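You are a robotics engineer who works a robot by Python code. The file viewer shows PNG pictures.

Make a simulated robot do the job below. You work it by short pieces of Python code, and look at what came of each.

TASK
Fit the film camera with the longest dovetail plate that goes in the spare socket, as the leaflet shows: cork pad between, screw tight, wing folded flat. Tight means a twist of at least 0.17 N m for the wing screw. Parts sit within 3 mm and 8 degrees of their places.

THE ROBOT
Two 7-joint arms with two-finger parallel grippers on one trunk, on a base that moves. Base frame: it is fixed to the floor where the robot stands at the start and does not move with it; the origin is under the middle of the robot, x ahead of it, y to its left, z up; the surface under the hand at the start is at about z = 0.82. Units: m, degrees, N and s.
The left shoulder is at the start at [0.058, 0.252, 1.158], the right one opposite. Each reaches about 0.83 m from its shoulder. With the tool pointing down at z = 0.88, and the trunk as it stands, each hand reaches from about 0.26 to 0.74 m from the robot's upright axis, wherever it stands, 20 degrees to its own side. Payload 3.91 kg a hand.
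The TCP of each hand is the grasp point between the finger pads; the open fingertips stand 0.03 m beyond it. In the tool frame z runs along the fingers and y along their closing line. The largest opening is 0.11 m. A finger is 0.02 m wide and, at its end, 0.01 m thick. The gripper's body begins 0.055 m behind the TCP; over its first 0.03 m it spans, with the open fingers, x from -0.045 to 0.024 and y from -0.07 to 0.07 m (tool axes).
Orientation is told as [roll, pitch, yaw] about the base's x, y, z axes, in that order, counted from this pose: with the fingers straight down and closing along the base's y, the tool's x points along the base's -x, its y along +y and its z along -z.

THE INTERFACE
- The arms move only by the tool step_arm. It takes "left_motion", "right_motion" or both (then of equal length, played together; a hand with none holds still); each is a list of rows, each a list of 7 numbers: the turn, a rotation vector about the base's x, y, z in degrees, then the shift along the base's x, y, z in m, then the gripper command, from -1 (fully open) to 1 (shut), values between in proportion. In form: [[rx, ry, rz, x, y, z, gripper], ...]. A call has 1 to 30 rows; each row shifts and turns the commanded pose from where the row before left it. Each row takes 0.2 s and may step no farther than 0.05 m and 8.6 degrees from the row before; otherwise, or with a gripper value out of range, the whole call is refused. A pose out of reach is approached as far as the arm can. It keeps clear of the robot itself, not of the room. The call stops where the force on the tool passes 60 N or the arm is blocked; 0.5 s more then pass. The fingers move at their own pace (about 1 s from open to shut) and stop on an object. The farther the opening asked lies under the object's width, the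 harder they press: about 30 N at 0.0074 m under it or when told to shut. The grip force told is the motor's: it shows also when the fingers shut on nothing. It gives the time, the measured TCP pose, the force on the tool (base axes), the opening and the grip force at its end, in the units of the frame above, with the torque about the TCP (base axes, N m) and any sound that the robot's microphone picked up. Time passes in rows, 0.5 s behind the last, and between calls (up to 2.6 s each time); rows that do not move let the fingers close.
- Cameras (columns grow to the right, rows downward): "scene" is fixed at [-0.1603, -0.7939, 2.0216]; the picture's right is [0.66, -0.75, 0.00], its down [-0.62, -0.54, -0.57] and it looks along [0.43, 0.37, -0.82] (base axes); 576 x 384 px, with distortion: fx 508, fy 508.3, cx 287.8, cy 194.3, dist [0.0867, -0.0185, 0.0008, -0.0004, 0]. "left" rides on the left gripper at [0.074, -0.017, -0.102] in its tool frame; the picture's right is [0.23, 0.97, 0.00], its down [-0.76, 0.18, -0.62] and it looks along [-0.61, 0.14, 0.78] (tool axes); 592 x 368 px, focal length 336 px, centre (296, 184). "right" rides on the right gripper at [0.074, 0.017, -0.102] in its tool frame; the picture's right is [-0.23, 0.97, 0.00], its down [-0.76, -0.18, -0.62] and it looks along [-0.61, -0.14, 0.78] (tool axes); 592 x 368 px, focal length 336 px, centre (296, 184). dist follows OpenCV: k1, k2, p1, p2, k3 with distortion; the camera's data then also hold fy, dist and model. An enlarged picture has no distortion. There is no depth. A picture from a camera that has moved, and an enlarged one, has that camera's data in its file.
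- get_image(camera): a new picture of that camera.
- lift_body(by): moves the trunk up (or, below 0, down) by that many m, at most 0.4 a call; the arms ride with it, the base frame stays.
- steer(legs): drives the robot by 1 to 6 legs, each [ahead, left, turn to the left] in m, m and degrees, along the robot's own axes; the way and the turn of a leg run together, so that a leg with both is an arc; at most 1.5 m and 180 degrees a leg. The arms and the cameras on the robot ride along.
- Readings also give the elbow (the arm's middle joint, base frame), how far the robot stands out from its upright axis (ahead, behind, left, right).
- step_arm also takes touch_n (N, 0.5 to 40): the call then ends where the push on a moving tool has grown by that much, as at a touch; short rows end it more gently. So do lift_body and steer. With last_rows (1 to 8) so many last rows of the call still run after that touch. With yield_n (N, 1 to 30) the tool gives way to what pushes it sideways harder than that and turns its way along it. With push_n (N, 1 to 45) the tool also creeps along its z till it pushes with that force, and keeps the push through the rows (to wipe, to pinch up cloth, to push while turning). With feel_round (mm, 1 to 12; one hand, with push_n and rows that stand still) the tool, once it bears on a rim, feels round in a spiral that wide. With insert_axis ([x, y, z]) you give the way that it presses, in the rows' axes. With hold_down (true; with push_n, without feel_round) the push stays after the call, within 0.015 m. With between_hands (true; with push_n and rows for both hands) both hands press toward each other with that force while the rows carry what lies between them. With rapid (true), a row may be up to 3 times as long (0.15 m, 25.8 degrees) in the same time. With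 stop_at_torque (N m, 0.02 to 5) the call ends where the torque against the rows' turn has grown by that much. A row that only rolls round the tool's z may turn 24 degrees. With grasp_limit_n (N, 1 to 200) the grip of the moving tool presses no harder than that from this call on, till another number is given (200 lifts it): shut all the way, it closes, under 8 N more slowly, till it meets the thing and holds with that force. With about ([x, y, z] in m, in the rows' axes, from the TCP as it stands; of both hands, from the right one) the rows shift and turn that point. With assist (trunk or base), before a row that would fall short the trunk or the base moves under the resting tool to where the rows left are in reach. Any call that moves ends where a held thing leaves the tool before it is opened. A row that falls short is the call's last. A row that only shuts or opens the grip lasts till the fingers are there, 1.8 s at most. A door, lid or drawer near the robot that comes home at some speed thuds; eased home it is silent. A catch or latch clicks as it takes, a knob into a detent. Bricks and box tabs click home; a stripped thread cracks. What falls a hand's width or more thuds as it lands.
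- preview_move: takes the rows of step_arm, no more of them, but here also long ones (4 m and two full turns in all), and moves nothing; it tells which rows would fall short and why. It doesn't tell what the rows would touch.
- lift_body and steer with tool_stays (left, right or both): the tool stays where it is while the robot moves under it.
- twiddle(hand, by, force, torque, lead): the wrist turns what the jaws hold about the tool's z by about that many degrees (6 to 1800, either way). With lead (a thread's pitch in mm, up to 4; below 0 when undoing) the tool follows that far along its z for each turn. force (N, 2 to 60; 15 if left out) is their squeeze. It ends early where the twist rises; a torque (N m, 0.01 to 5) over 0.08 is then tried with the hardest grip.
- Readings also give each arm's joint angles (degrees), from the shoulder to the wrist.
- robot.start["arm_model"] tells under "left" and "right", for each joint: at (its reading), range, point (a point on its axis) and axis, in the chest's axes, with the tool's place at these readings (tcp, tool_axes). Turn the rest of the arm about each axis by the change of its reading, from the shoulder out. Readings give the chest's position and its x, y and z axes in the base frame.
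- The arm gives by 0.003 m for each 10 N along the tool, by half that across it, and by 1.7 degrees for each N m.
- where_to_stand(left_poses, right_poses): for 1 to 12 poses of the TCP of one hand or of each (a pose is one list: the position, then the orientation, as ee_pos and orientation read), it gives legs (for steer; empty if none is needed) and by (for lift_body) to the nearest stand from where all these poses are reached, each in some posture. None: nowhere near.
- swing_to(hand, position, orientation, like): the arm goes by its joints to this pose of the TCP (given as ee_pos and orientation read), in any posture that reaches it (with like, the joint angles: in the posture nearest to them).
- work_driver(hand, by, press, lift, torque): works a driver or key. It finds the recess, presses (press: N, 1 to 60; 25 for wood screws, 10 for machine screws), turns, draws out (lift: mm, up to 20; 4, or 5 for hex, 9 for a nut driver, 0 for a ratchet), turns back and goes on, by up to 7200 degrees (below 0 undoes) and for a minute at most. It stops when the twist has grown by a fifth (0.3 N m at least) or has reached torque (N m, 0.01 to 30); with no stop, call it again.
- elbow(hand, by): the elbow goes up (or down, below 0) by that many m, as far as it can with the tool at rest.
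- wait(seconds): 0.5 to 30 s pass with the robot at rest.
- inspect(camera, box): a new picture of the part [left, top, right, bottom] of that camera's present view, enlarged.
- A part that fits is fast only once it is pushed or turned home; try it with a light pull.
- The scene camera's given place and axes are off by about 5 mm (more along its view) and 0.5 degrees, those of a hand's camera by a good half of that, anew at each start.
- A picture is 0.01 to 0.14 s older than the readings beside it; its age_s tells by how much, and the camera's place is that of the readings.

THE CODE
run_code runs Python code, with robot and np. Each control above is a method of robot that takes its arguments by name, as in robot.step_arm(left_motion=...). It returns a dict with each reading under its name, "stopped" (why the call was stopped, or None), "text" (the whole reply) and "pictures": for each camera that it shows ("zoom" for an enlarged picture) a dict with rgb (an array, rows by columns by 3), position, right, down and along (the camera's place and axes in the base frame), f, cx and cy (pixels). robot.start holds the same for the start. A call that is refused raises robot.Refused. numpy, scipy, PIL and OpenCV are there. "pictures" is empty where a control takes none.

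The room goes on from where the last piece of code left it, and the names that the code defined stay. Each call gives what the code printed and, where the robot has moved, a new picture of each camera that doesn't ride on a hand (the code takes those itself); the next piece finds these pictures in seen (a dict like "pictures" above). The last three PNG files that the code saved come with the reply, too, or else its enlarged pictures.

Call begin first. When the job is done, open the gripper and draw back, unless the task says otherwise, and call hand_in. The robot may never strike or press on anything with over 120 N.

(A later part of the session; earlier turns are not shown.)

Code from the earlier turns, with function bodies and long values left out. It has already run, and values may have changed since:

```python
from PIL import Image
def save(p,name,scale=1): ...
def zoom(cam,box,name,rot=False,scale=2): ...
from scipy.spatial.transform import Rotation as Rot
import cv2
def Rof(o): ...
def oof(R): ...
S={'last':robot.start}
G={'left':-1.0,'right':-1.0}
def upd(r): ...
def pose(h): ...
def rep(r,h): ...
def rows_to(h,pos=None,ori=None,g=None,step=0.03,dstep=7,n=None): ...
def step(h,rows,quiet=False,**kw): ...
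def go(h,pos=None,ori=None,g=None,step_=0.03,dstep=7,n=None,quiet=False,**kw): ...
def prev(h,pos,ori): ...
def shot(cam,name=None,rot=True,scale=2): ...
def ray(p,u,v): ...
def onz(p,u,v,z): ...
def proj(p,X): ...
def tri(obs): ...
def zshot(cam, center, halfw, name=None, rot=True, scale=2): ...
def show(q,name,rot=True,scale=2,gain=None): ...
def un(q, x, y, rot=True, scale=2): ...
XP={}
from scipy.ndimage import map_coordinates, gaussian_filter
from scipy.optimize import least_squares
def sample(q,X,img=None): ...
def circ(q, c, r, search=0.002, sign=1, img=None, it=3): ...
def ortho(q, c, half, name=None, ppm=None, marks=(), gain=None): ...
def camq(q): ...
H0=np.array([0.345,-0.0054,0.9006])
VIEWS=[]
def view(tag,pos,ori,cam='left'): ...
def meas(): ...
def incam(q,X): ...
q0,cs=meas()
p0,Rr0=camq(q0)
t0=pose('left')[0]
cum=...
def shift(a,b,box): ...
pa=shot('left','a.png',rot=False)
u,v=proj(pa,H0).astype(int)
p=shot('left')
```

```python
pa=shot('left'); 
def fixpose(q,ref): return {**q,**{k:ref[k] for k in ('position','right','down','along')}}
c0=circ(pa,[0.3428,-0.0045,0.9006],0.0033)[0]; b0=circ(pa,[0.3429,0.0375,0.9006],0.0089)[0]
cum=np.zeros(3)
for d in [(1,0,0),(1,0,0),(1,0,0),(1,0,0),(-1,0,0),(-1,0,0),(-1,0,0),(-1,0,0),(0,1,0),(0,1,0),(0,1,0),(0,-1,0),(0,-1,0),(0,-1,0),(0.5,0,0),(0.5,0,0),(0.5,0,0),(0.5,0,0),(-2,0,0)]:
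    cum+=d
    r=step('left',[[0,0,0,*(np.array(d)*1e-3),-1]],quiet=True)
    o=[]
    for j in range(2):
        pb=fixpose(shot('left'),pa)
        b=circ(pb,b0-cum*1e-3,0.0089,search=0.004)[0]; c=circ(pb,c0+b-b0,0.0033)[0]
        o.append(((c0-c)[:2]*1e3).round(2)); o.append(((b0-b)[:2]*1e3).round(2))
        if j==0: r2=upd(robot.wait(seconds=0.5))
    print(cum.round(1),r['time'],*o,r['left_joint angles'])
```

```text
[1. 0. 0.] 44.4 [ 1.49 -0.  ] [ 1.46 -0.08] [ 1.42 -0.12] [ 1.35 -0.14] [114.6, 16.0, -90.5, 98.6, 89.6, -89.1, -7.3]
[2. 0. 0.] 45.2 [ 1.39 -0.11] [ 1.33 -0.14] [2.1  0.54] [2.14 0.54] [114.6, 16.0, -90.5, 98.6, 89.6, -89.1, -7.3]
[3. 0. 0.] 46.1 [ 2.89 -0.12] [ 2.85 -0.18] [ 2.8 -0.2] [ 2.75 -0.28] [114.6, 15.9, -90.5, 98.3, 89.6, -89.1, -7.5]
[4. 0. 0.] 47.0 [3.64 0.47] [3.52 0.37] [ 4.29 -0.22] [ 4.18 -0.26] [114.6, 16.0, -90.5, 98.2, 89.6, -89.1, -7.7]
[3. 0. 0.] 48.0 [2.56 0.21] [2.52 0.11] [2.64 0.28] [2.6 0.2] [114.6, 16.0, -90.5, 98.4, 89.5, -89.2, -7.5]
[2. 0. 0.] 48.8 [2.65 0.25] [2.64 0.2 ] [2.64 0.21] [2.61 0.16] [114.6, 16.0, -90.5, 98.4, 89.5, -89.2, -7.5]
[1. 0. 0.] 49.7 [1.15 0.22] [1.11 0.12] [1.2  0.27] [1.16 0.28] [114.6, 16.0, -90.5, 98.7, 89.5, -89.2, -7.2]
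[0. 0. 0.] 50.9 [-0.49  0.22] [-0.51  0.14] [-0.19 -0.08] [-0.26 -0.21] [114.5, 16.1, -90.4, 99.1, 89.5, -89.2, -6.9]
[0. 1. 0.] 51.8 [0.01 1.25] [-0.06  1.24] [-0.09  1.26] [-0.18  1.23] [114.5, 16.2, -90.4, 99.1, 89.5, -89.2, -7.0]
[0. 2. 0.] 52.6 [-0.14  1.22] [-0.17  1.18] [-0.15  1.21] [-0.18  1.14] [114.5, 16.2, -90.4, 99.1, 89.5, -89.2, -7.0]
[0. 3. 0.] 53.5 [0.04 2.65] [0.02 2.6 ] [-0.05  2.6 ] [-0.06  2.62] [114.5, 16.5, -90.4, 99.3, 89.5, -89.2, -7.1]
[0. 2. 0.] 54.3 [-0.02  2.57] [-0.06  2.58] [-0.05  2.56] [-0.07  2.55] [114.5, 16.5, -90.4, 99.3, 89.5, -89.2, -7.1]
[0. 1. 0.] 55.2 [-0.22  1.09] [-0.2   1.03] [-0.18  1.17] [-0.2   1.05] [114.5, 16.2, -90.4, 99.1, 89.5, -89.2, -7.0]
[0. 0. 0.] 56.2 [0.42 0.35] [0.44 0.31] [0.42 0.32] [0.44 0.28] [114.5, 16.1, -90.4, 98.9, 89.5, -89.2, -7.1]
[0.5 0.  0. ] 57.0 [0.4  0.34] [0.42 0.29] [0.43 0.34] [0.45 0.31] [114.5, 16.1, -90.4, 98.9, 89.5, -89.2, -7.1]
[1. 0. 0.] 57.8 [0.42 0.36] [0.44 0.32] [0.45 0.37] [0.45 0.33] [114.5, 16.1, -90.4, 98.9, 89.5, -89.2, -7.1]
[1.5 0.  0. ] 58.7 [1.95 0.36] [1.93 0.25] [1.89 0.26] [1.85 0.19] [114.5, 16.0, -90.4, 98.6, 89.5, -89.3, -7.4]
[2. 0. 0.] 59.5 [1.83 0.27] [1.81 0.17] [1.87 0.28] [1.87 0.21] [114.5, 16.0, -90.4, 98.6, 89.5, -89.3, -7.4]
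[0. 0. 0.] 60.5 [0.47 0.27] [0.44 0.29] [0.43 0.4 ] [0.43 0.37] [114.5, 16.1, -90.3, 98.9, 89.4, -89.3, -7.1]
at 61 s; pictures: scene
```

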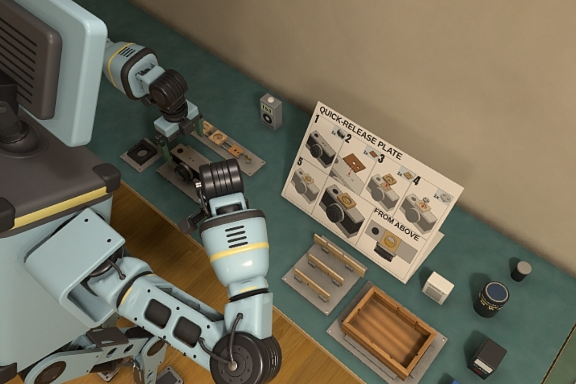

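```python
qf1=robot.inspect(camera='left',box=[110,75,208,136])['pictures']['zoom']; show(qf1,'a.png',rot=False)
qf2=robot.inspect(camera='left',box=[375,128,473,189])['pictures']['zoom']; show(qf2,'b.png',rot=False)
print(qf1['f'],qf1['cx'],qf1['cy'],qf2['f'],qf2['cx'],qf2['cy'])
# nominal mount in the tool frame from all the readings so far
ms=[];Rs=[]
for V in VIEWS:
    Rt=Rof(V['r']['left_orientation']); p,R=camq(V['q'])
    ms.append(Rt.T@(p-np.array(V['r']['left_ee_pos']))); Rs.append(Rt.T@R)
print(np.round(ms,4)); print(np.mean(Rs,0).round(4), np.std(Rs,0).round(4))
```

```text
2024.0 1122.5 657.6 2024.0 -476.2 337.8
[[ 0.072  -0.0176 -0.1021]
 [ 0.0727 -0.0162 -0.1008]
 [ 0.072  -0.0187 -0.1017]
 [ 0.0731 -0.0157 -0.1008]
 [ 0.0738 -0.0161 -0.1018]
 [ 0.0737 -0.0157 -0.1031]]
[[ 2.264e-01 -7.621e-01 -6.065e-01]
 [ 9.740e-01  1.769e-01  1.413e-01]
 [-4.000e-04 -6.228e-01  7.824e-01]] [[0.0012 0.001  0.0015]
 [0.0003 0.0008 0.0012]
 [0.0007 0.0014 0.0011]]
at 61 s; pictures: a.png, b.png
```

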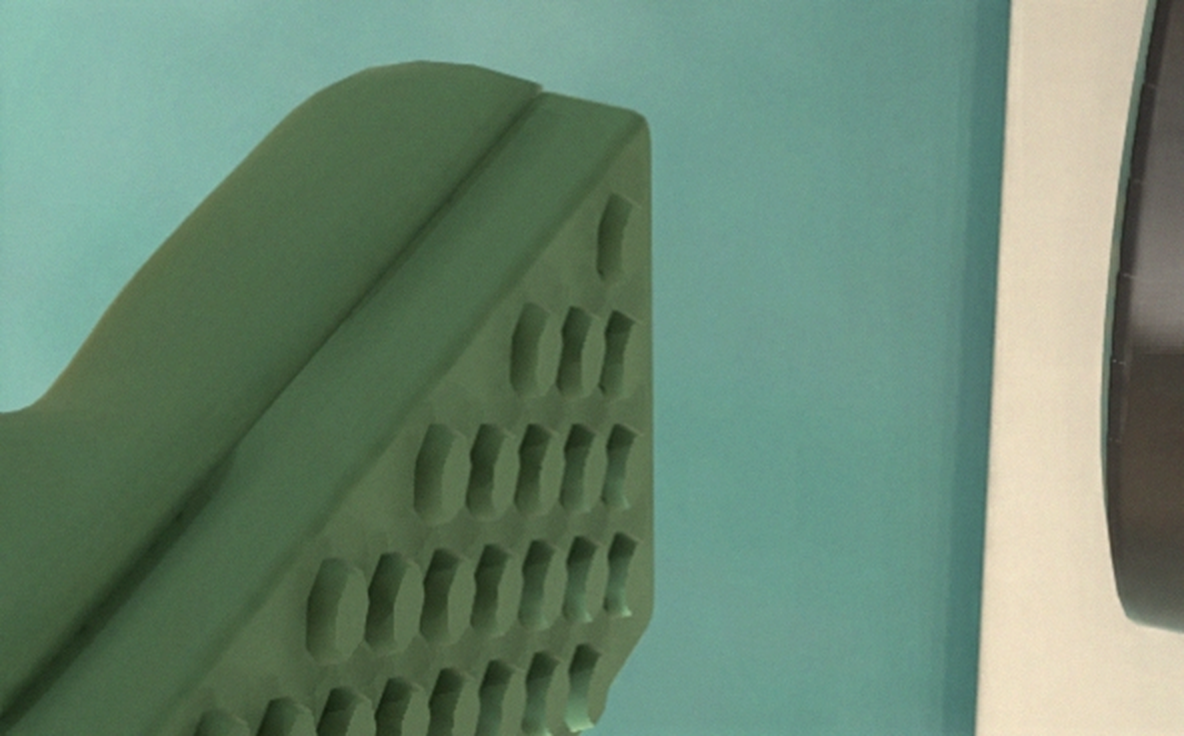

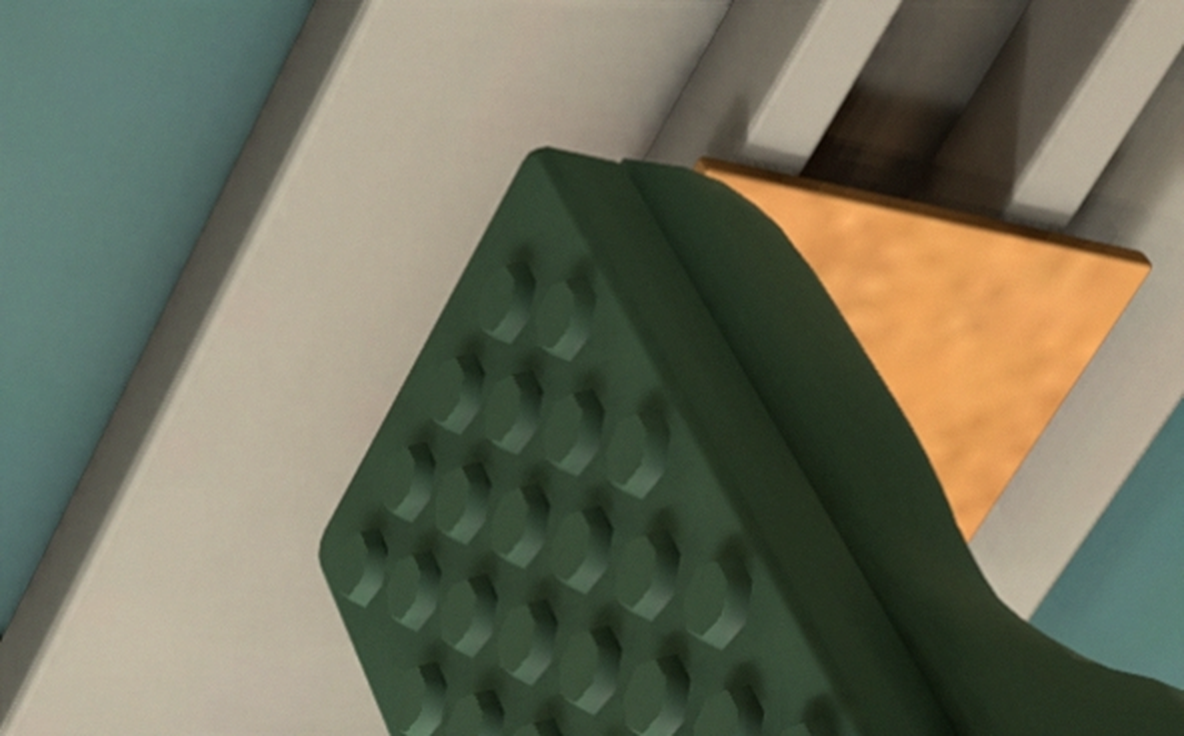

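```python
Rm0=Rot.from_matrix(np.mean(Rs,0)).as_matrix(); tm0=np.array([0.074,-0.017,-0.102])
def toolcam(q,Rm=None,tm=None):
    Rm=Rm0 if Rm is None else Rm; tm=tm0 if tm is None else tm
    return {**q,'position':tm,'right':Rm[:,0],'down':Rm[:,1],'along':Rm[:,2]}
for q,pts_ in ((qf1,[(650,114),(654,620)]),(qf2,[(535,145),(317,553)])):
    for x,y in pts_: print(onz(toolcam(q),x/2,y/2,0.03).round(5))
def gcmd(w): return float(1-2*w/0.11)
r=step('left',[[0,0,0,0,0,0,gcmd(0.016)]]*1+[[0,0,0,0,0,0,gcmd(0.016)]]*3)
qf3=robot.inspect(camera='left',box=[228,100,340,170])['pictures']['zoom']; show(qf3,'a.png',rot=False)
```

```text
[ 0.00992 -0.05724  0.03   ]
[-0.00979 -0.05734  0.03   ]
[0.0093  0.05574 0.03   ]
[-0.01044  0.05574  0.03   ]
left t 62.8 pos [0.3447, 0.014, 0.9611] ori [0.5, 0.0, -89.9] F [-0.7, 0.0, -0.2] T [0.05, 0.02, 0.03] open 0.0158 gf 0.0 stopped None
   > left joints allow a turn about the tool's z of: [160.0, -180.0]
at 63 s; pictures: scene, a.png
```

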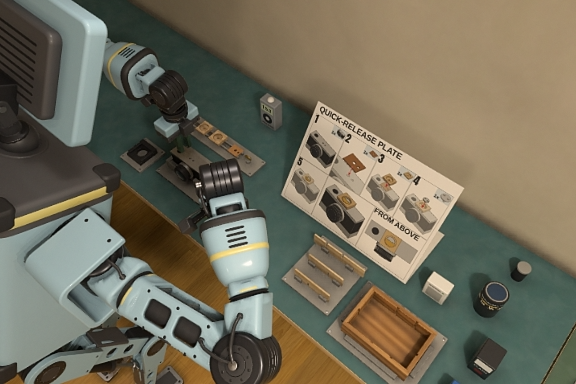

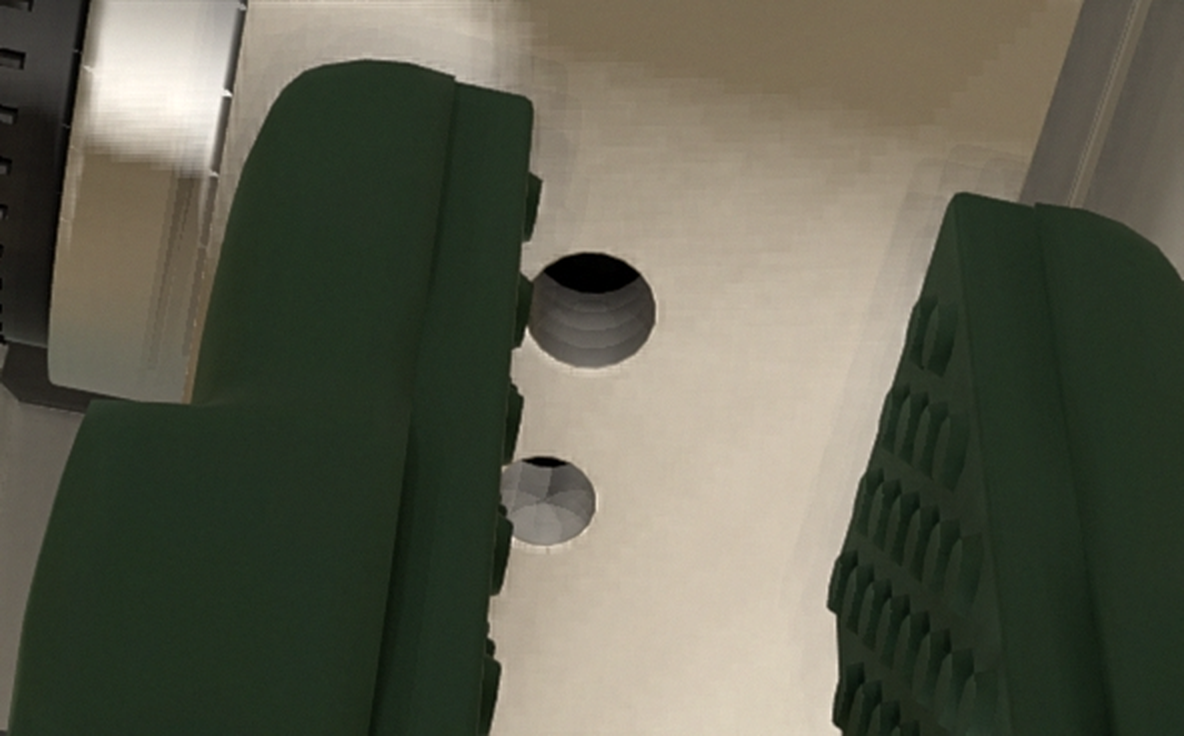

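```python
for x,y in [(534,98),(955,191)]: print(onz(toolcam(qf3),x/2,y/2,0.03).round(5))
FO=[(qf1,(650,114),1,-1,0.11),(qf1,(654,620),-1,-1,0.11),(qf2,(535,145),1,1,0.11),(qf2,(317,553),-1,1,0.11),(qf3,(534,98),1,-1,0.0159),(qf3,(955,191),1,1,0.0159)]
def res(x):
    Rm=Rot.from_rotvec(x[3:6]).as_matrix()@Rm0; tm=tm0+x[:3]; out=[]
    for q,uv,sx,sy,w in FO:
        X=np.array([sx*x[7],sy*(w/2+x[6]),0.03])
        out+=list((proj(toolcam(q,Rm,tm),X)-np.array(uv)/2)/1.0)
    out+=list(x[:3]/0.002)+list(x[3:6]/np.radians(0.25))
    return np.array(out)
s=least_squares(res,[0,0,0,0,0,0,0.0005,0.01],x_scale=0.001)
print((s.x[:3]*1e3).round(2),np.degrees(s.x[3:6]).round(2),s.x[6:]*1e3,s.fun.round(1))
cov=np.linalg.inv(s.jac.T@s.jac); print(np.sqrt(np.diag(cov))*1e3)
```

```text
[ 0.00969 -0.00968  0.03   ]
[0.00953 0.0081  0.03   ]
[-0.82  0.98  1.44] [ 0.12  0.06 -0.25] [0.83704365 9.73735732] [-0.   0.1  0.1 -0.   0.4 -0.  -0.4 -0.2 -0.1  0.4  0.1 -0.3 -0.4  0.5
  0.7  0.5  0.2 -1. ]
[0.50719889 0.36003488 0.33810019 1.99484004 3.77539097 1.14542123
 0.06846802 0.04245728]
at 63 s; pictures: none, as the robot has not moved
```

```python
Rm=Rot.from_rotvec(s.x[3:6]).as_matrix()@Rm0; tm=tm0+s.x[:3]
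def fix(q,tcp=None):
    p,R=camq(q); Rt=Rot.from_matrix(R@Rm0.T).as_matrix()
    t=p-Rt@tm0 if tcp is None else np.array(tcp,float)
    Rc=Rt@Rm
    return {**q,'position':t+Rt@tm,'right':Rc[:,0],'down':Rc[:,1],'along':Rc[:,2],'tcp':t,'Rt':Rt}
# tracking of the commanded position
CMD={'p':pose('left')[0].copy(),'errs':[]}
def est(): return CMD['p']+(np.mean(CMD['errs'][-40:],0) if CMD['errs'] else 0)
def lstep(rows,quiet=True,**kw):
    r=step('left',rows,quiet,**kw)
    if r['stopped'] or 'out of reach' in r['text'] or any(k in kw for k in('push_n','yield_n','about')):
        CMD['p']=np.array(r['left_ee_pos'],float); CMD['errs']=[]
        if quiet: rep(r,'left')
    else: CMD['p']=CMD['p']+np.sum(np.array(rows)[:,3:6],0)
    CMD['errs'].append(np.array(r['left_ee_pos'])-CMD['p'])
    return r
def lgo(pos=None,ori=None,g=None,st=0.03,dstep=7,quiet=True,**kw):
    p=est(); o=pose('left')[1]
    d=np.zeros(3) if pos is None else np.array(pos,float)-p
    rv=np.zeros(3) if ori is None else Rot.from_matrix(Rof(ori)@Rof(o).T).as_rotvec(degrees=True)
    g=G['left'] if g is None else g
    n=max(1,int(np.ceil(np.linalg.norm(d)/st)),int(np.ceil(np.linalg.norm(rv)/dstep)))
    rows=[list(map(float,[*(rv/n),*(d/n),g]))]*n
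    while rows:
        r=lstep(rows[:30],quiet,**kw); rows=rows[30:]
        if r['stopped']: break
    return r
ZC=0.9
def holes(q,z=None,guess=(0.344,-0.0045)):
    z=ZC if z is None else z
    b=circ(q,[guess[0],guess[1]+0.042,z],0.0089,search=0.0045,it=4)
    c=circ(q,b[0]+[0,-0.042,0],0.00335,search=0.0012); d=circ(q,b[0]+[0,-0.054,0],0.00277,search=0.0012)
    return c,d,b
CAL=[]
def view2(pos,ori):
    lgo(pos,ori,g=-1); 
    q=zshot('left',H0+[0,0.014,0],110)
    CMD['errs'].append(fix(q)['tcp']-CMD['p'])
    CAL.append((q,CMD['p'].copy(),np.array(S['last']['left_ee_pos']),ori))
for pos,ori in [([0.345,0.012,0.965],[0,0,-90]),([0.345,0.02,0.99],[0,0,-90]),([0.355,0.012,0.965],[0,0,-135]),([0.355,0.012,0.965],[0,0,-180]),([0.36,0.008,0.985],[0,0,-180]),([0.345,0.012,0.965],[0,0,-90]),([0.335,0.012,0.965],[0,0,-45]),([0.335,0.012,0.965],[0,0,0]),([0.33,0.012,0.99],[0,0,0]),([0.35,0.012,0.975],[0,25,0]),([0.335,0.0,0.965],[0,0,45]),([0.335,0.012,0.965],[0,0,0])]:
    view2(pos,ori)
off=np.mean(CMD['errs'],0); print(off,np.std(CMD['errs'],0))
for q,c,t,ori in CAL:
    hs=holes(fix(q,c+off)); h2=holes(fix(q,(t+fix(q)['tcp'])/2))
    print(ori,(hs[0][0][:2]*1e3).round(1),(h2[0][0][:2]*1e3).round(1),'span',round(np.linalg.norm(hs[1][0]-hs[2][0])*1e3,2),'r',round(hs[2][1]*1e3,2),[round(h[2]*1e3,2) for h in hs],((t+fix(q)['tcp'])/2*1e3-(c+off)*1e3).round(1))
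```

```text
[ 0.0011982  -0.00093398  0.00105421] [0.00119735 0.00064379 0.00070578]
[0, 0, -90] [344.5  -3.3] [344.1  -4.4] span 53.76 r 8.9 [0.02, 0.02, 0.04] [-0.4 -0.9  0.3]
[0, 0, -90] [345.7  -4.4] [344.1  -3.8] span 53.91 r 8.9 [0.02, 0.03, 0.02] [-1.6  0.4 -0.4]
[0, 0, -135] [345.1  -3.9] [344.5  -3.1] span 53.83 r 8.91 [0.03, 0.02, 0.02] [-0.9  0.5 -0.6]
[0, 0, -180] [344.8  -4.6] [345.1  -3.2] span 53.91 r 8.9 [0.02, 0.02, 0.02] [ 0.   1.2 -0.6]
[0, 0, -180] [345.7  -4.5] [343.9  -5. ] span 53.93 r 8.89 [0.02, 0.03, 0.02] [-1.9 -0.6 -0.1]
[0, 0, -90] [344.   -3.5] [343.8  -3.6] span 53.68 r 8.88 [0.02, 0.03, 0.04] [-0.2 -0.2 -0.2]
[0, 0, -45] [343.7  -3.9] [344.   -4.4] span 53.73 r 8.86 [0.03, 0.03, 0.02] [ 0.2 -0.4  0.2]
[0, 0, 0] [343.9  -4.3] [344.3  -4.5] span 53.86 r 8.88 [0.02, 0.03, 0.02] [ 0.5 -0.2 -0.2]
[0, 0, 0] [343.   -4.6] [344.7  -4.2] span 53.87 r 8.87 [0.03, 0.03, 0.02] [1.6 0.5 0.2]
[0, 25, 0] [344.  -4.] [344.9  -4.6] span 53.87 r 8.87 [0.02, 0.03, 0.02] [ 1.  -0.6 -0.4]
[0, 0, 45] [344.1  -3.7] [344.7  -2.8] span 54.01 r 8.88 [0.02, 0.02, 0.02] [0.4 0.6 0.7]
[0, 0, 0] [343.3  -4.5] [344.9  -4.7] span 53.63 r 8.85 [0.02, 0.03, 0.02] [ 1.2 -0.3  0.9]
at 81 s; pictures: scene, 295_zoom.png, 298_zoom.png, 301_zoom.png
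```

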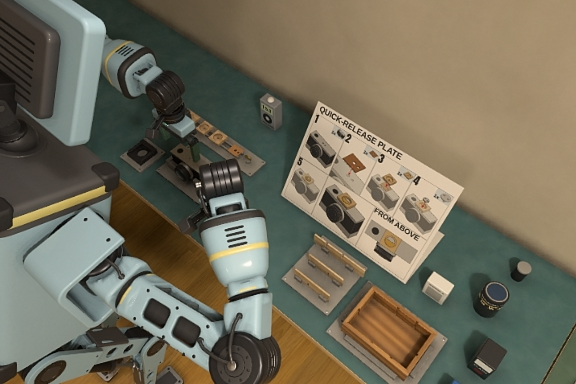

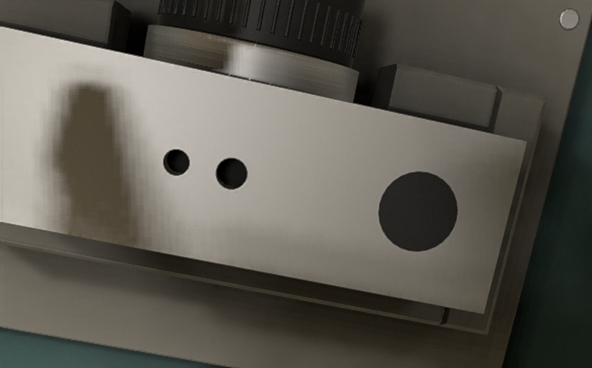

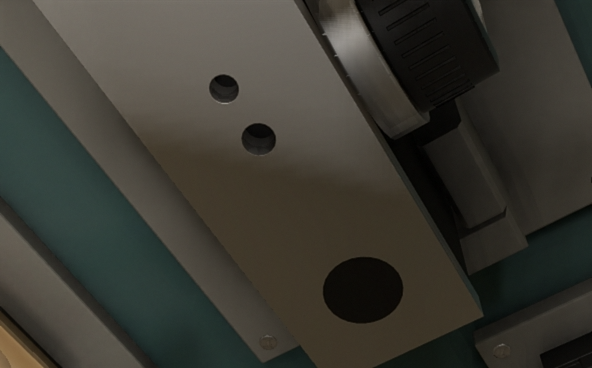

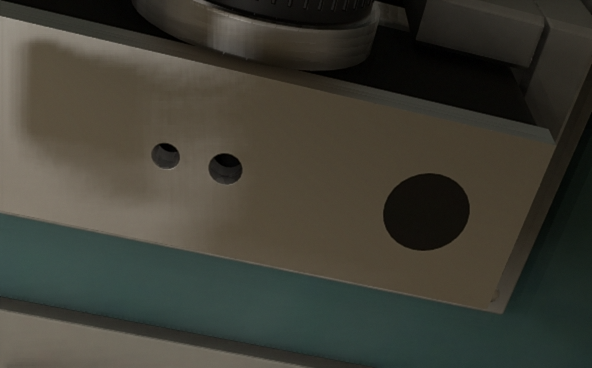

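```python
HOLE=np.array([0.3444,-0.0041,0.8996]); ZC=0.8996
def now(q=None):
    t=np.array(S['last']['left_ee_pos'],float)
    return t if q is None else (t+fix(q)['tcp'])/2
def est(): return CMD['p']+(np.mean(CMD['errs'][-4:],0) if CMD['errs'] else 0)
lgo([0.40,-0.01,0.98],[0,0,-45])
r=lgo([0.4815,-0.040,0.93],[0,0,-90],g=gcmd(0.05)); rep(r,'left')
r=lgo([0.4815,-0.040,0.895],[0,0,-90]); rep(r,'left')
q=zshot('left',[0.4815,-0.055,0.84],100,'a.png'); qa=fix(q,now(q))
for g_,r_ in (([0.4817,-0.040,0.8388],0.004),([0.4817,-0.052,0.8388],0.003)):
    print(circ(qa,g_,r_,search=0.0025,it=4))
print(qa['tcp'],est())
```

```text
left t 84.6 pos [0.4817, -0.0402, 0.9295] ori [-0.6, -0.1, -90.1] F [0.6, 0.4, 0.5] T [-0.01, 0.02, 0.0] open 0.0503 gf 0.1 stopped None
   > left joints allow a turn about the tool's z of: [130.0, -210.0]
left t 85.4 pos [0.4809, -0.0391, 0.8957] ori [0.2, -0.2, -89.9] F [0.5, 0.2, 0.0] T [0.0, 0.01, 0.03] open 0.0503 gf 0.1 stopped None
   > left joints allow a turn about the tool's z of: [130.0, -210.0]
(array([ 0.48139858, -0.04116272,  0.8388    ]), np.float64(0.004115691589569464), 3.3809124556800733e-05)
(array([ 0.48139781, -0.05319304,  0.8388    ]), np.float64(0.0031164256162958203), 2.009612428322178e-05)
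[ 0.48112694 -0.04008715  0.89501998] [ 0.48141033 -0.03987037  0.89495184]
at 85 s; pictures: scene, a.png
```

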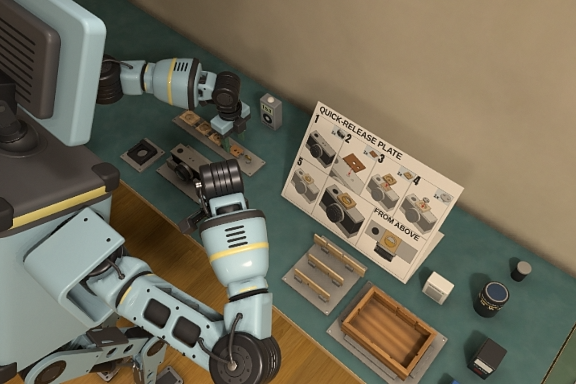

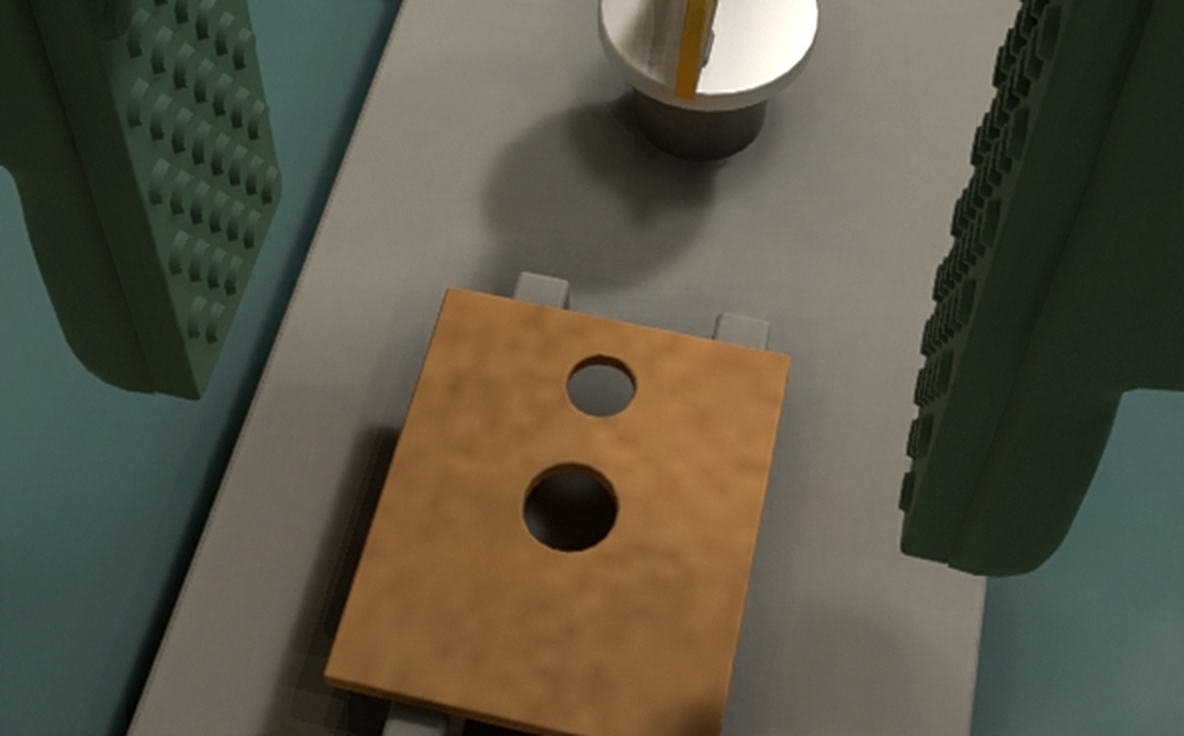

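```python
r=lgo([0.4815,-0.0405,0.872],[0,0,-90],g=gcmd(0.042)); 
r=lgo([0.4815,-0.0405,0.8652],None,touch_n=4,st=0.004); rep(r,'left')
q=zshot('left',[0.4815,-0.040,0.838],95,'a.png'); qa=fix(q,now(q))
for g_,r_ in (([0.4815,-0.0405,0.838],0.004),([0.4815,-0.0525,0.838],0.003)):
    print(circ(qa,g_,r_,search=0.0025,it=4))
print(qa['tcp'],est())
```

```text
left t 87.0 pos [0.4819, -0.0407, 0.8653] ori [0.1, 0.1, -89.9] F [-0.2, -0.4, 0.3] T [0.0, 0.02, 0.03] open 0.0421 gf 0.0 stopped None
   > left joints allow a turn about the tool's z of: [130.0, -210.0]
(array([ 0.48118146, -0.04143486,  0.838     ]), np.float64(0.0041366613443732814), 3.207680564743876e-05)
(array([ 0.48118339, -0.05347743,  0.838     ]), np.float64(0.0031323117486768202), 2.1888945417068272e-05)
[ 0.48165809 -0.04073007  0.86417291] [ 0.48165585 -0.04029856  0.86533392]
at 87 s; pictures: scene, a.png
```

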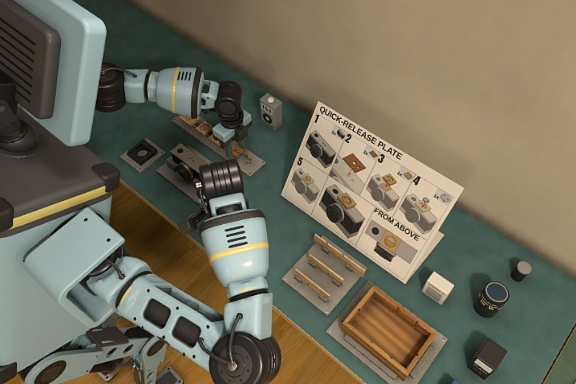

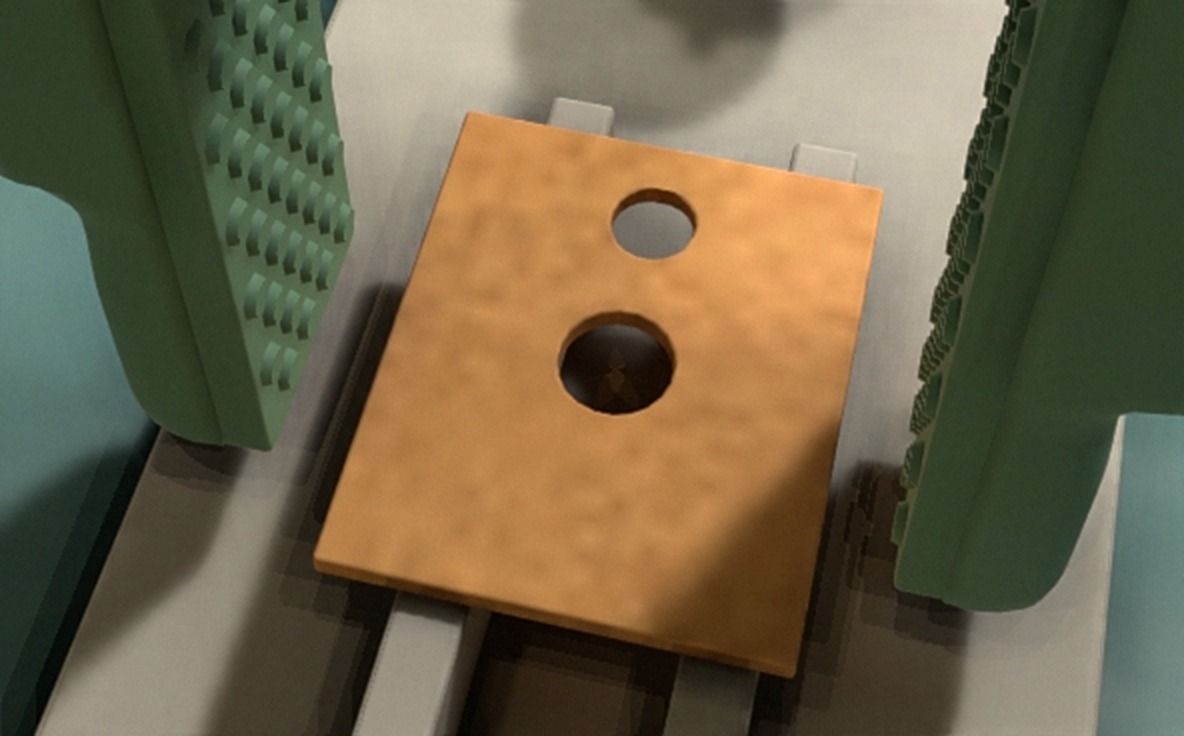

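```python
def TC(q): return toolcam(q,Rm,tm)
cs_=[(468,112),(882,188),(794,665),(314,558)]
for z in (0.026,0.027,0.028):
    X=np.array([onz(*un(TC(q),*c),z) for c in cs_])
    print(z,(X[:,:2]*1e3).round(1).tolist(),(np.linalg.norm(X-np.roll(X,1,0),axis=1)*1e3).round(2))
r=lstep([[0,0,0,0,0,0,1]],quiet=False,grasp_limit_n=7)
r=lstep([[0,0,0,0,0,0,1]]*3,quiet=False)
q=zshot('left',[0.4815,-0.040,0.838],95,'a.png')
```

```text
0.026 [[-19.5, 15.5], [-19.8, -16.3], [18.3, -16.3], [18.4, 15.5]] [37.86 31.82 38.07 31.82]
0.027 [[-20.2, 15.7], [-20.5, -16.3], [17.9, -16.3], [17.9, 15.7]] [38.15 32.07 38.37 32.07]
0.028 [[-21.0, 16.0], [-21.2, -16.3], [17.4, -16.3], [17.5, 16.0]] [38.45 32.32 38.67 32.32]
left t 88.2 pos [0.4819, -0.0406, 0.8652] ori [0.1, 0.1, -89.9] F [-0.2, -0.6, -0.9] T [0.0, -0.01, -0.01] open 0.0317 gf 4.8 stopped None
   > left joints allow a turn about the tool's z of: [130.0, -210.0]
left t 88.9 pos [0.4819, -0.0405, 0.8652] ori [0.1, 0.1, -89.9] F [-0.3, 0.1, 0.4] T [-0.03, 0.01, -0.01] open 0.0317 gf 4.7 stopped None
   > left joints allow a turn about the tool's z of: [130.0, -210.0]
at 89 s; pictures: scene, a.png
```

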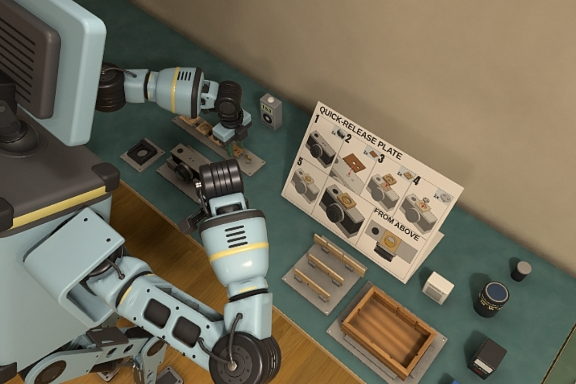

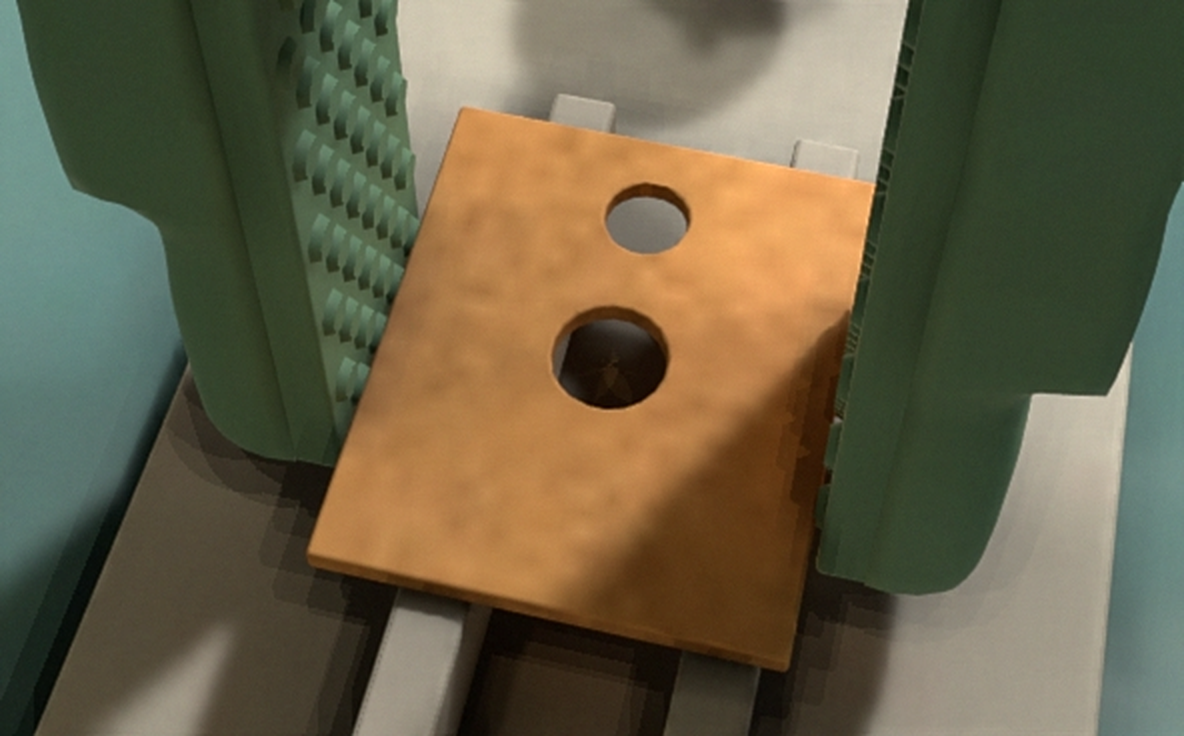

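```python
r=lgo(est()+[0,0,0.012],None,st=0.003); rep(r,'left')
r=lgo(est()+[0,0,0.075],None,st=0.02); rep(r,'left')
q=zshot('left',est()+[0,0,-0.03],95,'a.png')
ZP=0.0265
def padholes(q):
    t=TC(q); return circ(t,[-0.001,0,ZP],0.0041,search=0.002,it=4),circ(t,[-0.013,0,ZP],0.0031,search=0.002,it=4)
print(padholes(q))
```

```text
left t 90.2 pos [0.4821, -0.0402, 0.8778] ori [0.1, 0.1, -89.9] F [-0.1, -0.5, -0.6] T [0.0, 0.01, -0.02] open 0.0317 gf 4.3 stopped None
   > left joints allow a turn about the tool's z of: [130.0, -210.0]
left t 91.4 pos [0.4809, -0.0393, 0.9532] ori [0.1, 0.1, -89.9] F [0.2, 1.0, -0.4] T [0.01, 0.0, 0.0] open 0.0317 gf 4.9 stopped None
   > left joints allow a turn about the tool's z of: [130.0, -210.0]
((array([-1.44391574e-03,  2.63037388e-05,  2.65000000e-02]), np.float64(0.004034224943405252), 4.348965535856718e-05), (array([-0.01265987,  0.00037002,  0.0265    ]), np.float64(0.0038126725295886507), 0.0002483520942875416))
at 91 s; pictures: scene, a.png
```

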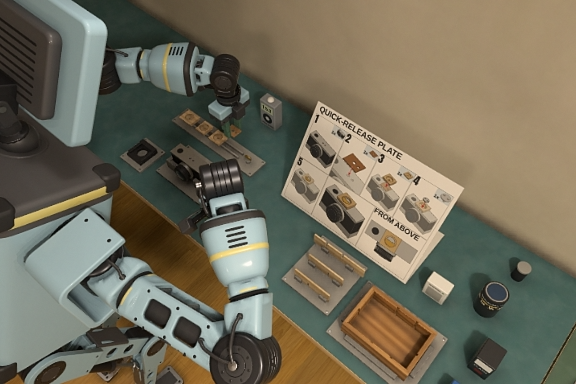

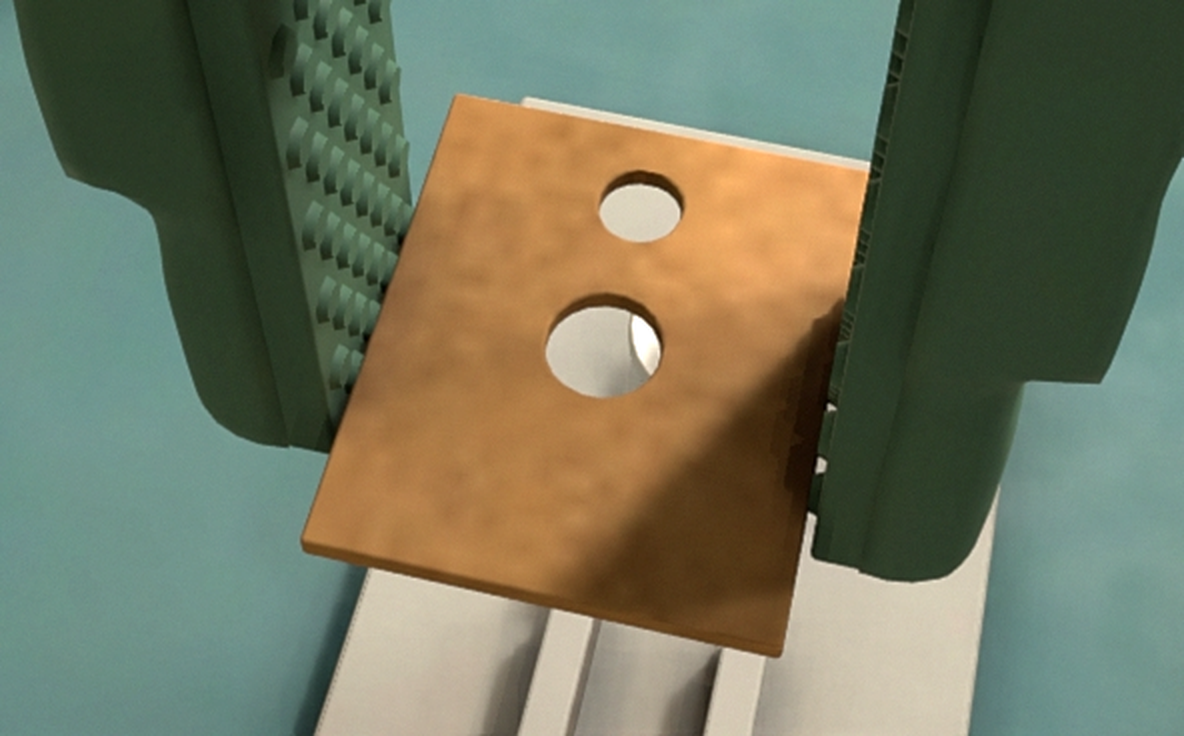

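```python
X=np.array([onz(*un(TC(q),*c),ZP) for c in [(456,95),(303,540),(781,645)]]); print((X*1e3).round(2),(X[0]+X[2])/2*1e3)
def edgepts(q,P,N,search,sign=None,img=None):
    # P points, N outward normals (3D); returns offsets along N of the strongest edge and its strength
    rr=np.linspace(-search,search,61)
    X=P[:,None,:]+N[:,None,:]*rr[None,:,None]
    a=gaussian_filter(np.asarray(q['rgb']).astype(float),(0.7,0.7,0))
    uv=proj(q,X)
    v=np.stack([map_coordinates(a[...,i],[uv[...,1]-0.5,uv[...,0]-0.5],order=1,mode='nearest') for i in range(3)],-1)
    g=gaussian_filter(np.gradient(v,axis=1),(0,1.5,0)); m=np.linalg.norm(g,axis=2)
    if sign is not None: m=m*((g.sum(2)*np.asarray(sign).reshape(-1,1))>0)
    k=m.argmax(1); H,W=a.shape[:2]; c=uv[:,30]
    ok=(c[:,0]>3)&(c[:,0]<W-3)&(c[:,1]>3)&(c[:,1]<H-3)&(k>0)&(k<60)
    return rr[k],m.max(1)*ok
dims=[]
for q_,c,t,ori in CAL:
    qq=fix(q_,(t+fix(q_)['tcp'])/2); hs=holes(qq); sp=np.linalg.norm(hs[1][0]-hs[2][0])
    z=qq['position'][2]-(qq['position'][2]-ZC)*0.054/sp
    hs=holes(qq,z); h=hs[0][0]; ey=hs[2][0]-hs[1][0]; ey/=np.linalg.norm(ey); ex=np.array([ey[1],-ey[0],0])
    ys=np.linspace(-0.015,0.055,15); o=[]
    for sx in (1,-1):
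        d,m=edgepts(qq,h+ex*sx*0.02+ey*ys[:,None],np.tile(ex*sx,(15,1)),0.001); o.append(0.02+np.median(d[m>0]) if (m>0).any() else np.nan)
    xs=np.linspace(-0.016,0.016,9); d,m=edgepts(qq,h+ey*0.062+ex*xs[:,None],np.tile(ey,(9,1)),0.001); o.append(0.062+np.median(d[m>0]) if (m>0).any() else np.nan)
    dims.append([*o,(hs[2][0]-h)@ey,(hs[2][0]-h)@ex,hs[2][1],hs[0][1],hs[1][1],np.arctan2(-ey[0],ey[1])*57.3e-3,z])
    print(ori,(np.array(dims[-1])*1e3).round(2))
r=lgo([0.3444,-0.003,0.953],[0,0,-90]); r=lgo([0.3444,-0.003,0.936],[0,0,-90],st=0.006); rep(r,'left')
q=zshot('left',HOLE+[0,0.015,0],135,'a.png')
```

```text
[[-20.17  16.17  26.5 ]
 [ 17.85  16.04  26.5 ]
 [ 17.71 -15.83  26.5 ]] [-1.2299141   0.17055961 26.5       ]
[0, 0, -90] [ 19.97  20.      nan  42.    -0.     8.94   3.37   2.79  -0.   899.58]
[0, 0, -90] [ 19.9   20.03    nan  41.98  -0.     8.91   3.36   2.8    0.   899.26]
[0, 0, -135] [ 1.9970e+01  2.0000e+01  6.2630e+01  4.2010e+01 -2.0000e-02  8.9300e+00
  3.3900e+00  2.8300e+00  3.0000e-02  8.9892e+02]
[0, 0, -180] [ 1.9970e+01  1.9970e+01  6.2470e+01  4.2010e+01 -1.0000e-02  8.9100e+00
  3.3800e+00  2.8000e+00  1.4000e-01  8.9909e+02]
[0, 0, -180] [ 1.997e+01  1.997e+01  6.243e+01  4.202e+01 -1.000e-02  8.910e+00
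  3.360e+00  2.780e+00  2.000e-01  8.997e+02]
[0, 0, -90] [ 1.9930e+01  1.9980e+01         nan  4.2010e+01 -1.0000e-02  8.9300e+00
  3.3800e+00  2.8000e+00  1.0000e-02  8.9887e+02]
[0, 0, -45] [1.9830e+01 2.0000e+01 6.2530e+01 4.2010e+01 1.0000e-02 8.9000e+00
 3.3700e+00 2.7900e+00 6.0000e-02 8.9941e+02]
[0, 0, 0] [2.0500e+01 2.0070e+01 6.2400e+01 4.2020e+01 0.0000e+00 8.9000e+00
 3.3600e+00 2.7600e+00 6.0000e-02 8.9934e+02]
[0, 0, 0] [ 1.990e+01  2.003e+01  6.238e+01  4.201e+01  4.000e-02  8.890e+00
  3.350e+00  2.760e+00 -5.000e-02  8.998e+02]
[0, 25, 0] [ 1.9930e+01  1.9970e+01  6.2370e+01  4.2020e+01  2.0000e-02  8.8900e+00
  3.3500e+00  2.7800e+00 -8.0000e-02  8.9907e+02]
[0, 0, 45] [ 1.9920e+01  1.9970e+01  6.2320e+01  4.2030e+01  2.0000e-02  8.8800e+00
  3.3600e+00  2.7700e+00 -3.0000e-02  9.0077e+02]
[0, 0, 0] [ 2.040e+01  2.000e+01  6.237e+01  4.202e+01  1.000e-02  8.910e+00
  3.350e+00  2.760e+00 -6.000e-02  8.998e+02]
left t 94.0 pos [0.3442, -0.0041, 0.9351] ori [0.1, 0.1, -89.9] F [-0.2, 0.2, 0.5] T [0.0, 0.02, 0.0] open 0.0317 gf 4.8 stopped None
   > left joints allow a turn about the tool's z of: [160.0, -180.0]
at 94 s; pictures: scene, a.png
```

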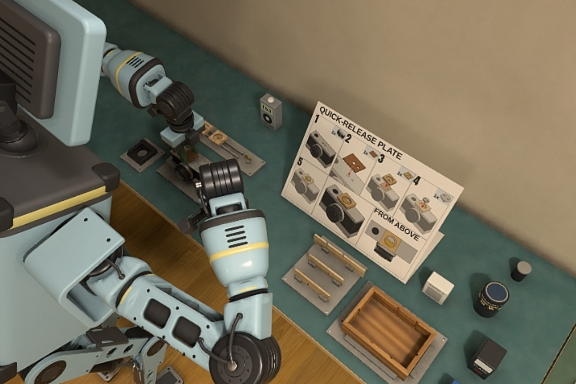

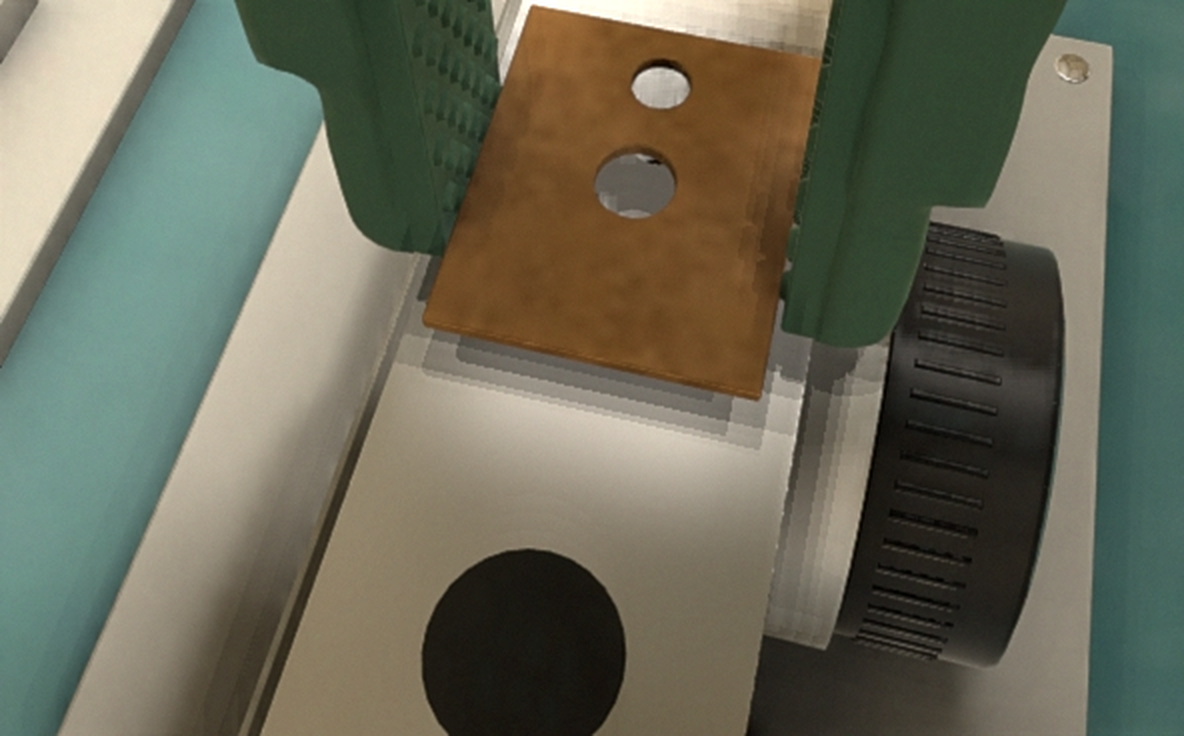

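```python
def cam_model(ys=(0.027,0.058),extra=None):
    P=[];N=[];Sg=[]
    for th in np.linspace(0,2*np.pi,40,endpoint=False):
        n=np.array([np.cos(th),np.sin(th),0]); P.append(np.array([0,0.04201,0])+n*0.00891); N.append(n); Sg.append(1)
    for y in np.linspace(*ys,20):
        for sx in (1,-1): P.append([sx*0.01997,y,0]); N.append([sx,0,0]); Sg.append(0)
    return np.array(P),np.array(N,float),np.array(Sg)
def fitmodel(q,model,x0,searches=(0.003,0.0012,0.0006,0.0005),fixz=False,fixyaw=False,dbg=None):
    P,N,Sg=model; x=np.array(x0,float)  # x,y,z,yaw(rad)
    def W(x,P_): return P_@Rot.from_euler('z',x[3]).as_matrix().T+x[:3]
    for srch in searches:
        Pw=W(x,P); Nw=N@Rot.from_euler('z',x[3]).as_matrix().T
        d,m=edgepts(q,Pw,Nw,srch)
        ok=m>0.15
        E=proj(q,Pw+Nw*d[:,None])[ok]
        T=np.cross(Nw,[0,0,1.]); T[np.linalg.norm(T,axis=1)<0.1]=[1,0,0]
        t2=(proj(q,Pw+T*1e-4)-proj(q,Pw))[ok]; n2=np.stack([t2[:,1],-t2[:,0]],1); n2/=np.linalg.norm(n2,axis=1)[:,None]
        xs=x.copy()
        def rs(y):
            return np.r_[((proj(q,W(y,P[ok]))-E)*n2).sum(1),(y[2]-x0[2])*(1e6 if fixz else 10),(y[3]-x0[3])*(1e5 if fixyaw else 1)]
        s_=least_squares(rs,x,loss='cauchy',f_scale=0.4 if srch<0.001 else 1.5,x_scale=[1e-3,1e-3,1e-3,1e-2]); x=s_.x
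    if dbg:
        a=np.asarray(q['rgb']).astype(float); a=np.clip(a*max(1,min(3,235/np.percentile(a,99.5))),0,255).astype(np.uint8); a=cv2.resize(a,None,fx=2,fy=2,interpolation=cv2.INTER_CUBIC)
        for u,v in proj(q,W(x,P)): cv2.circle(a,(int(u*2-0.5),int(v*2-0.5)),1,(255,0,0),-1)
        Image.fromarray(a).rotate(180).save(dbg)
    return x,float(np.median(np.abs(s_.fun[:-2]))),int((np.abs(s_.fun[:-2])<0.6).sum()),len(P)
def relhole(dbg=None,ys=(0.027,0.058),half=150):
    q=zshot('left',HOLE+[0,0.025,0],half); qq=fix(q,[0,0,0]); t=now(q)
    x,e,n,nt=fitmodel(qq,cam_model(ys),[*(HOLE-t),0],dbg=dbg)
    return x,e,n,nt,qq,t
PADH=np.array([-0.0012,0.00012,ZP])
for i in range(2):
    x,e,n,nt,qq,t=relhole('a.png')
    print((x[:3]*1e3).round(2),np.degrees(x[3]).round(2),e,n,nt,'pad-hole',((qq['Rt']@PADH-x[:3])*1e3).round(2),t)
```

```text
[ 1.000e-02 -1.100e-01 -3.613e+01] 0.05 0.09490849662512583 71 80 pad-hole [ 0.12 -1.04  9.63] [ 0.3443546  -0.00424478  0.93509135]
[  0.    -0.11 -36.12] 0.04 0.0920621683340635 72 80 pad-hole [ 0.13 -1.04  9.62] [ 0.3443546  -0.00424478  0.93509135]
at 94 s; pictures: a.png
```

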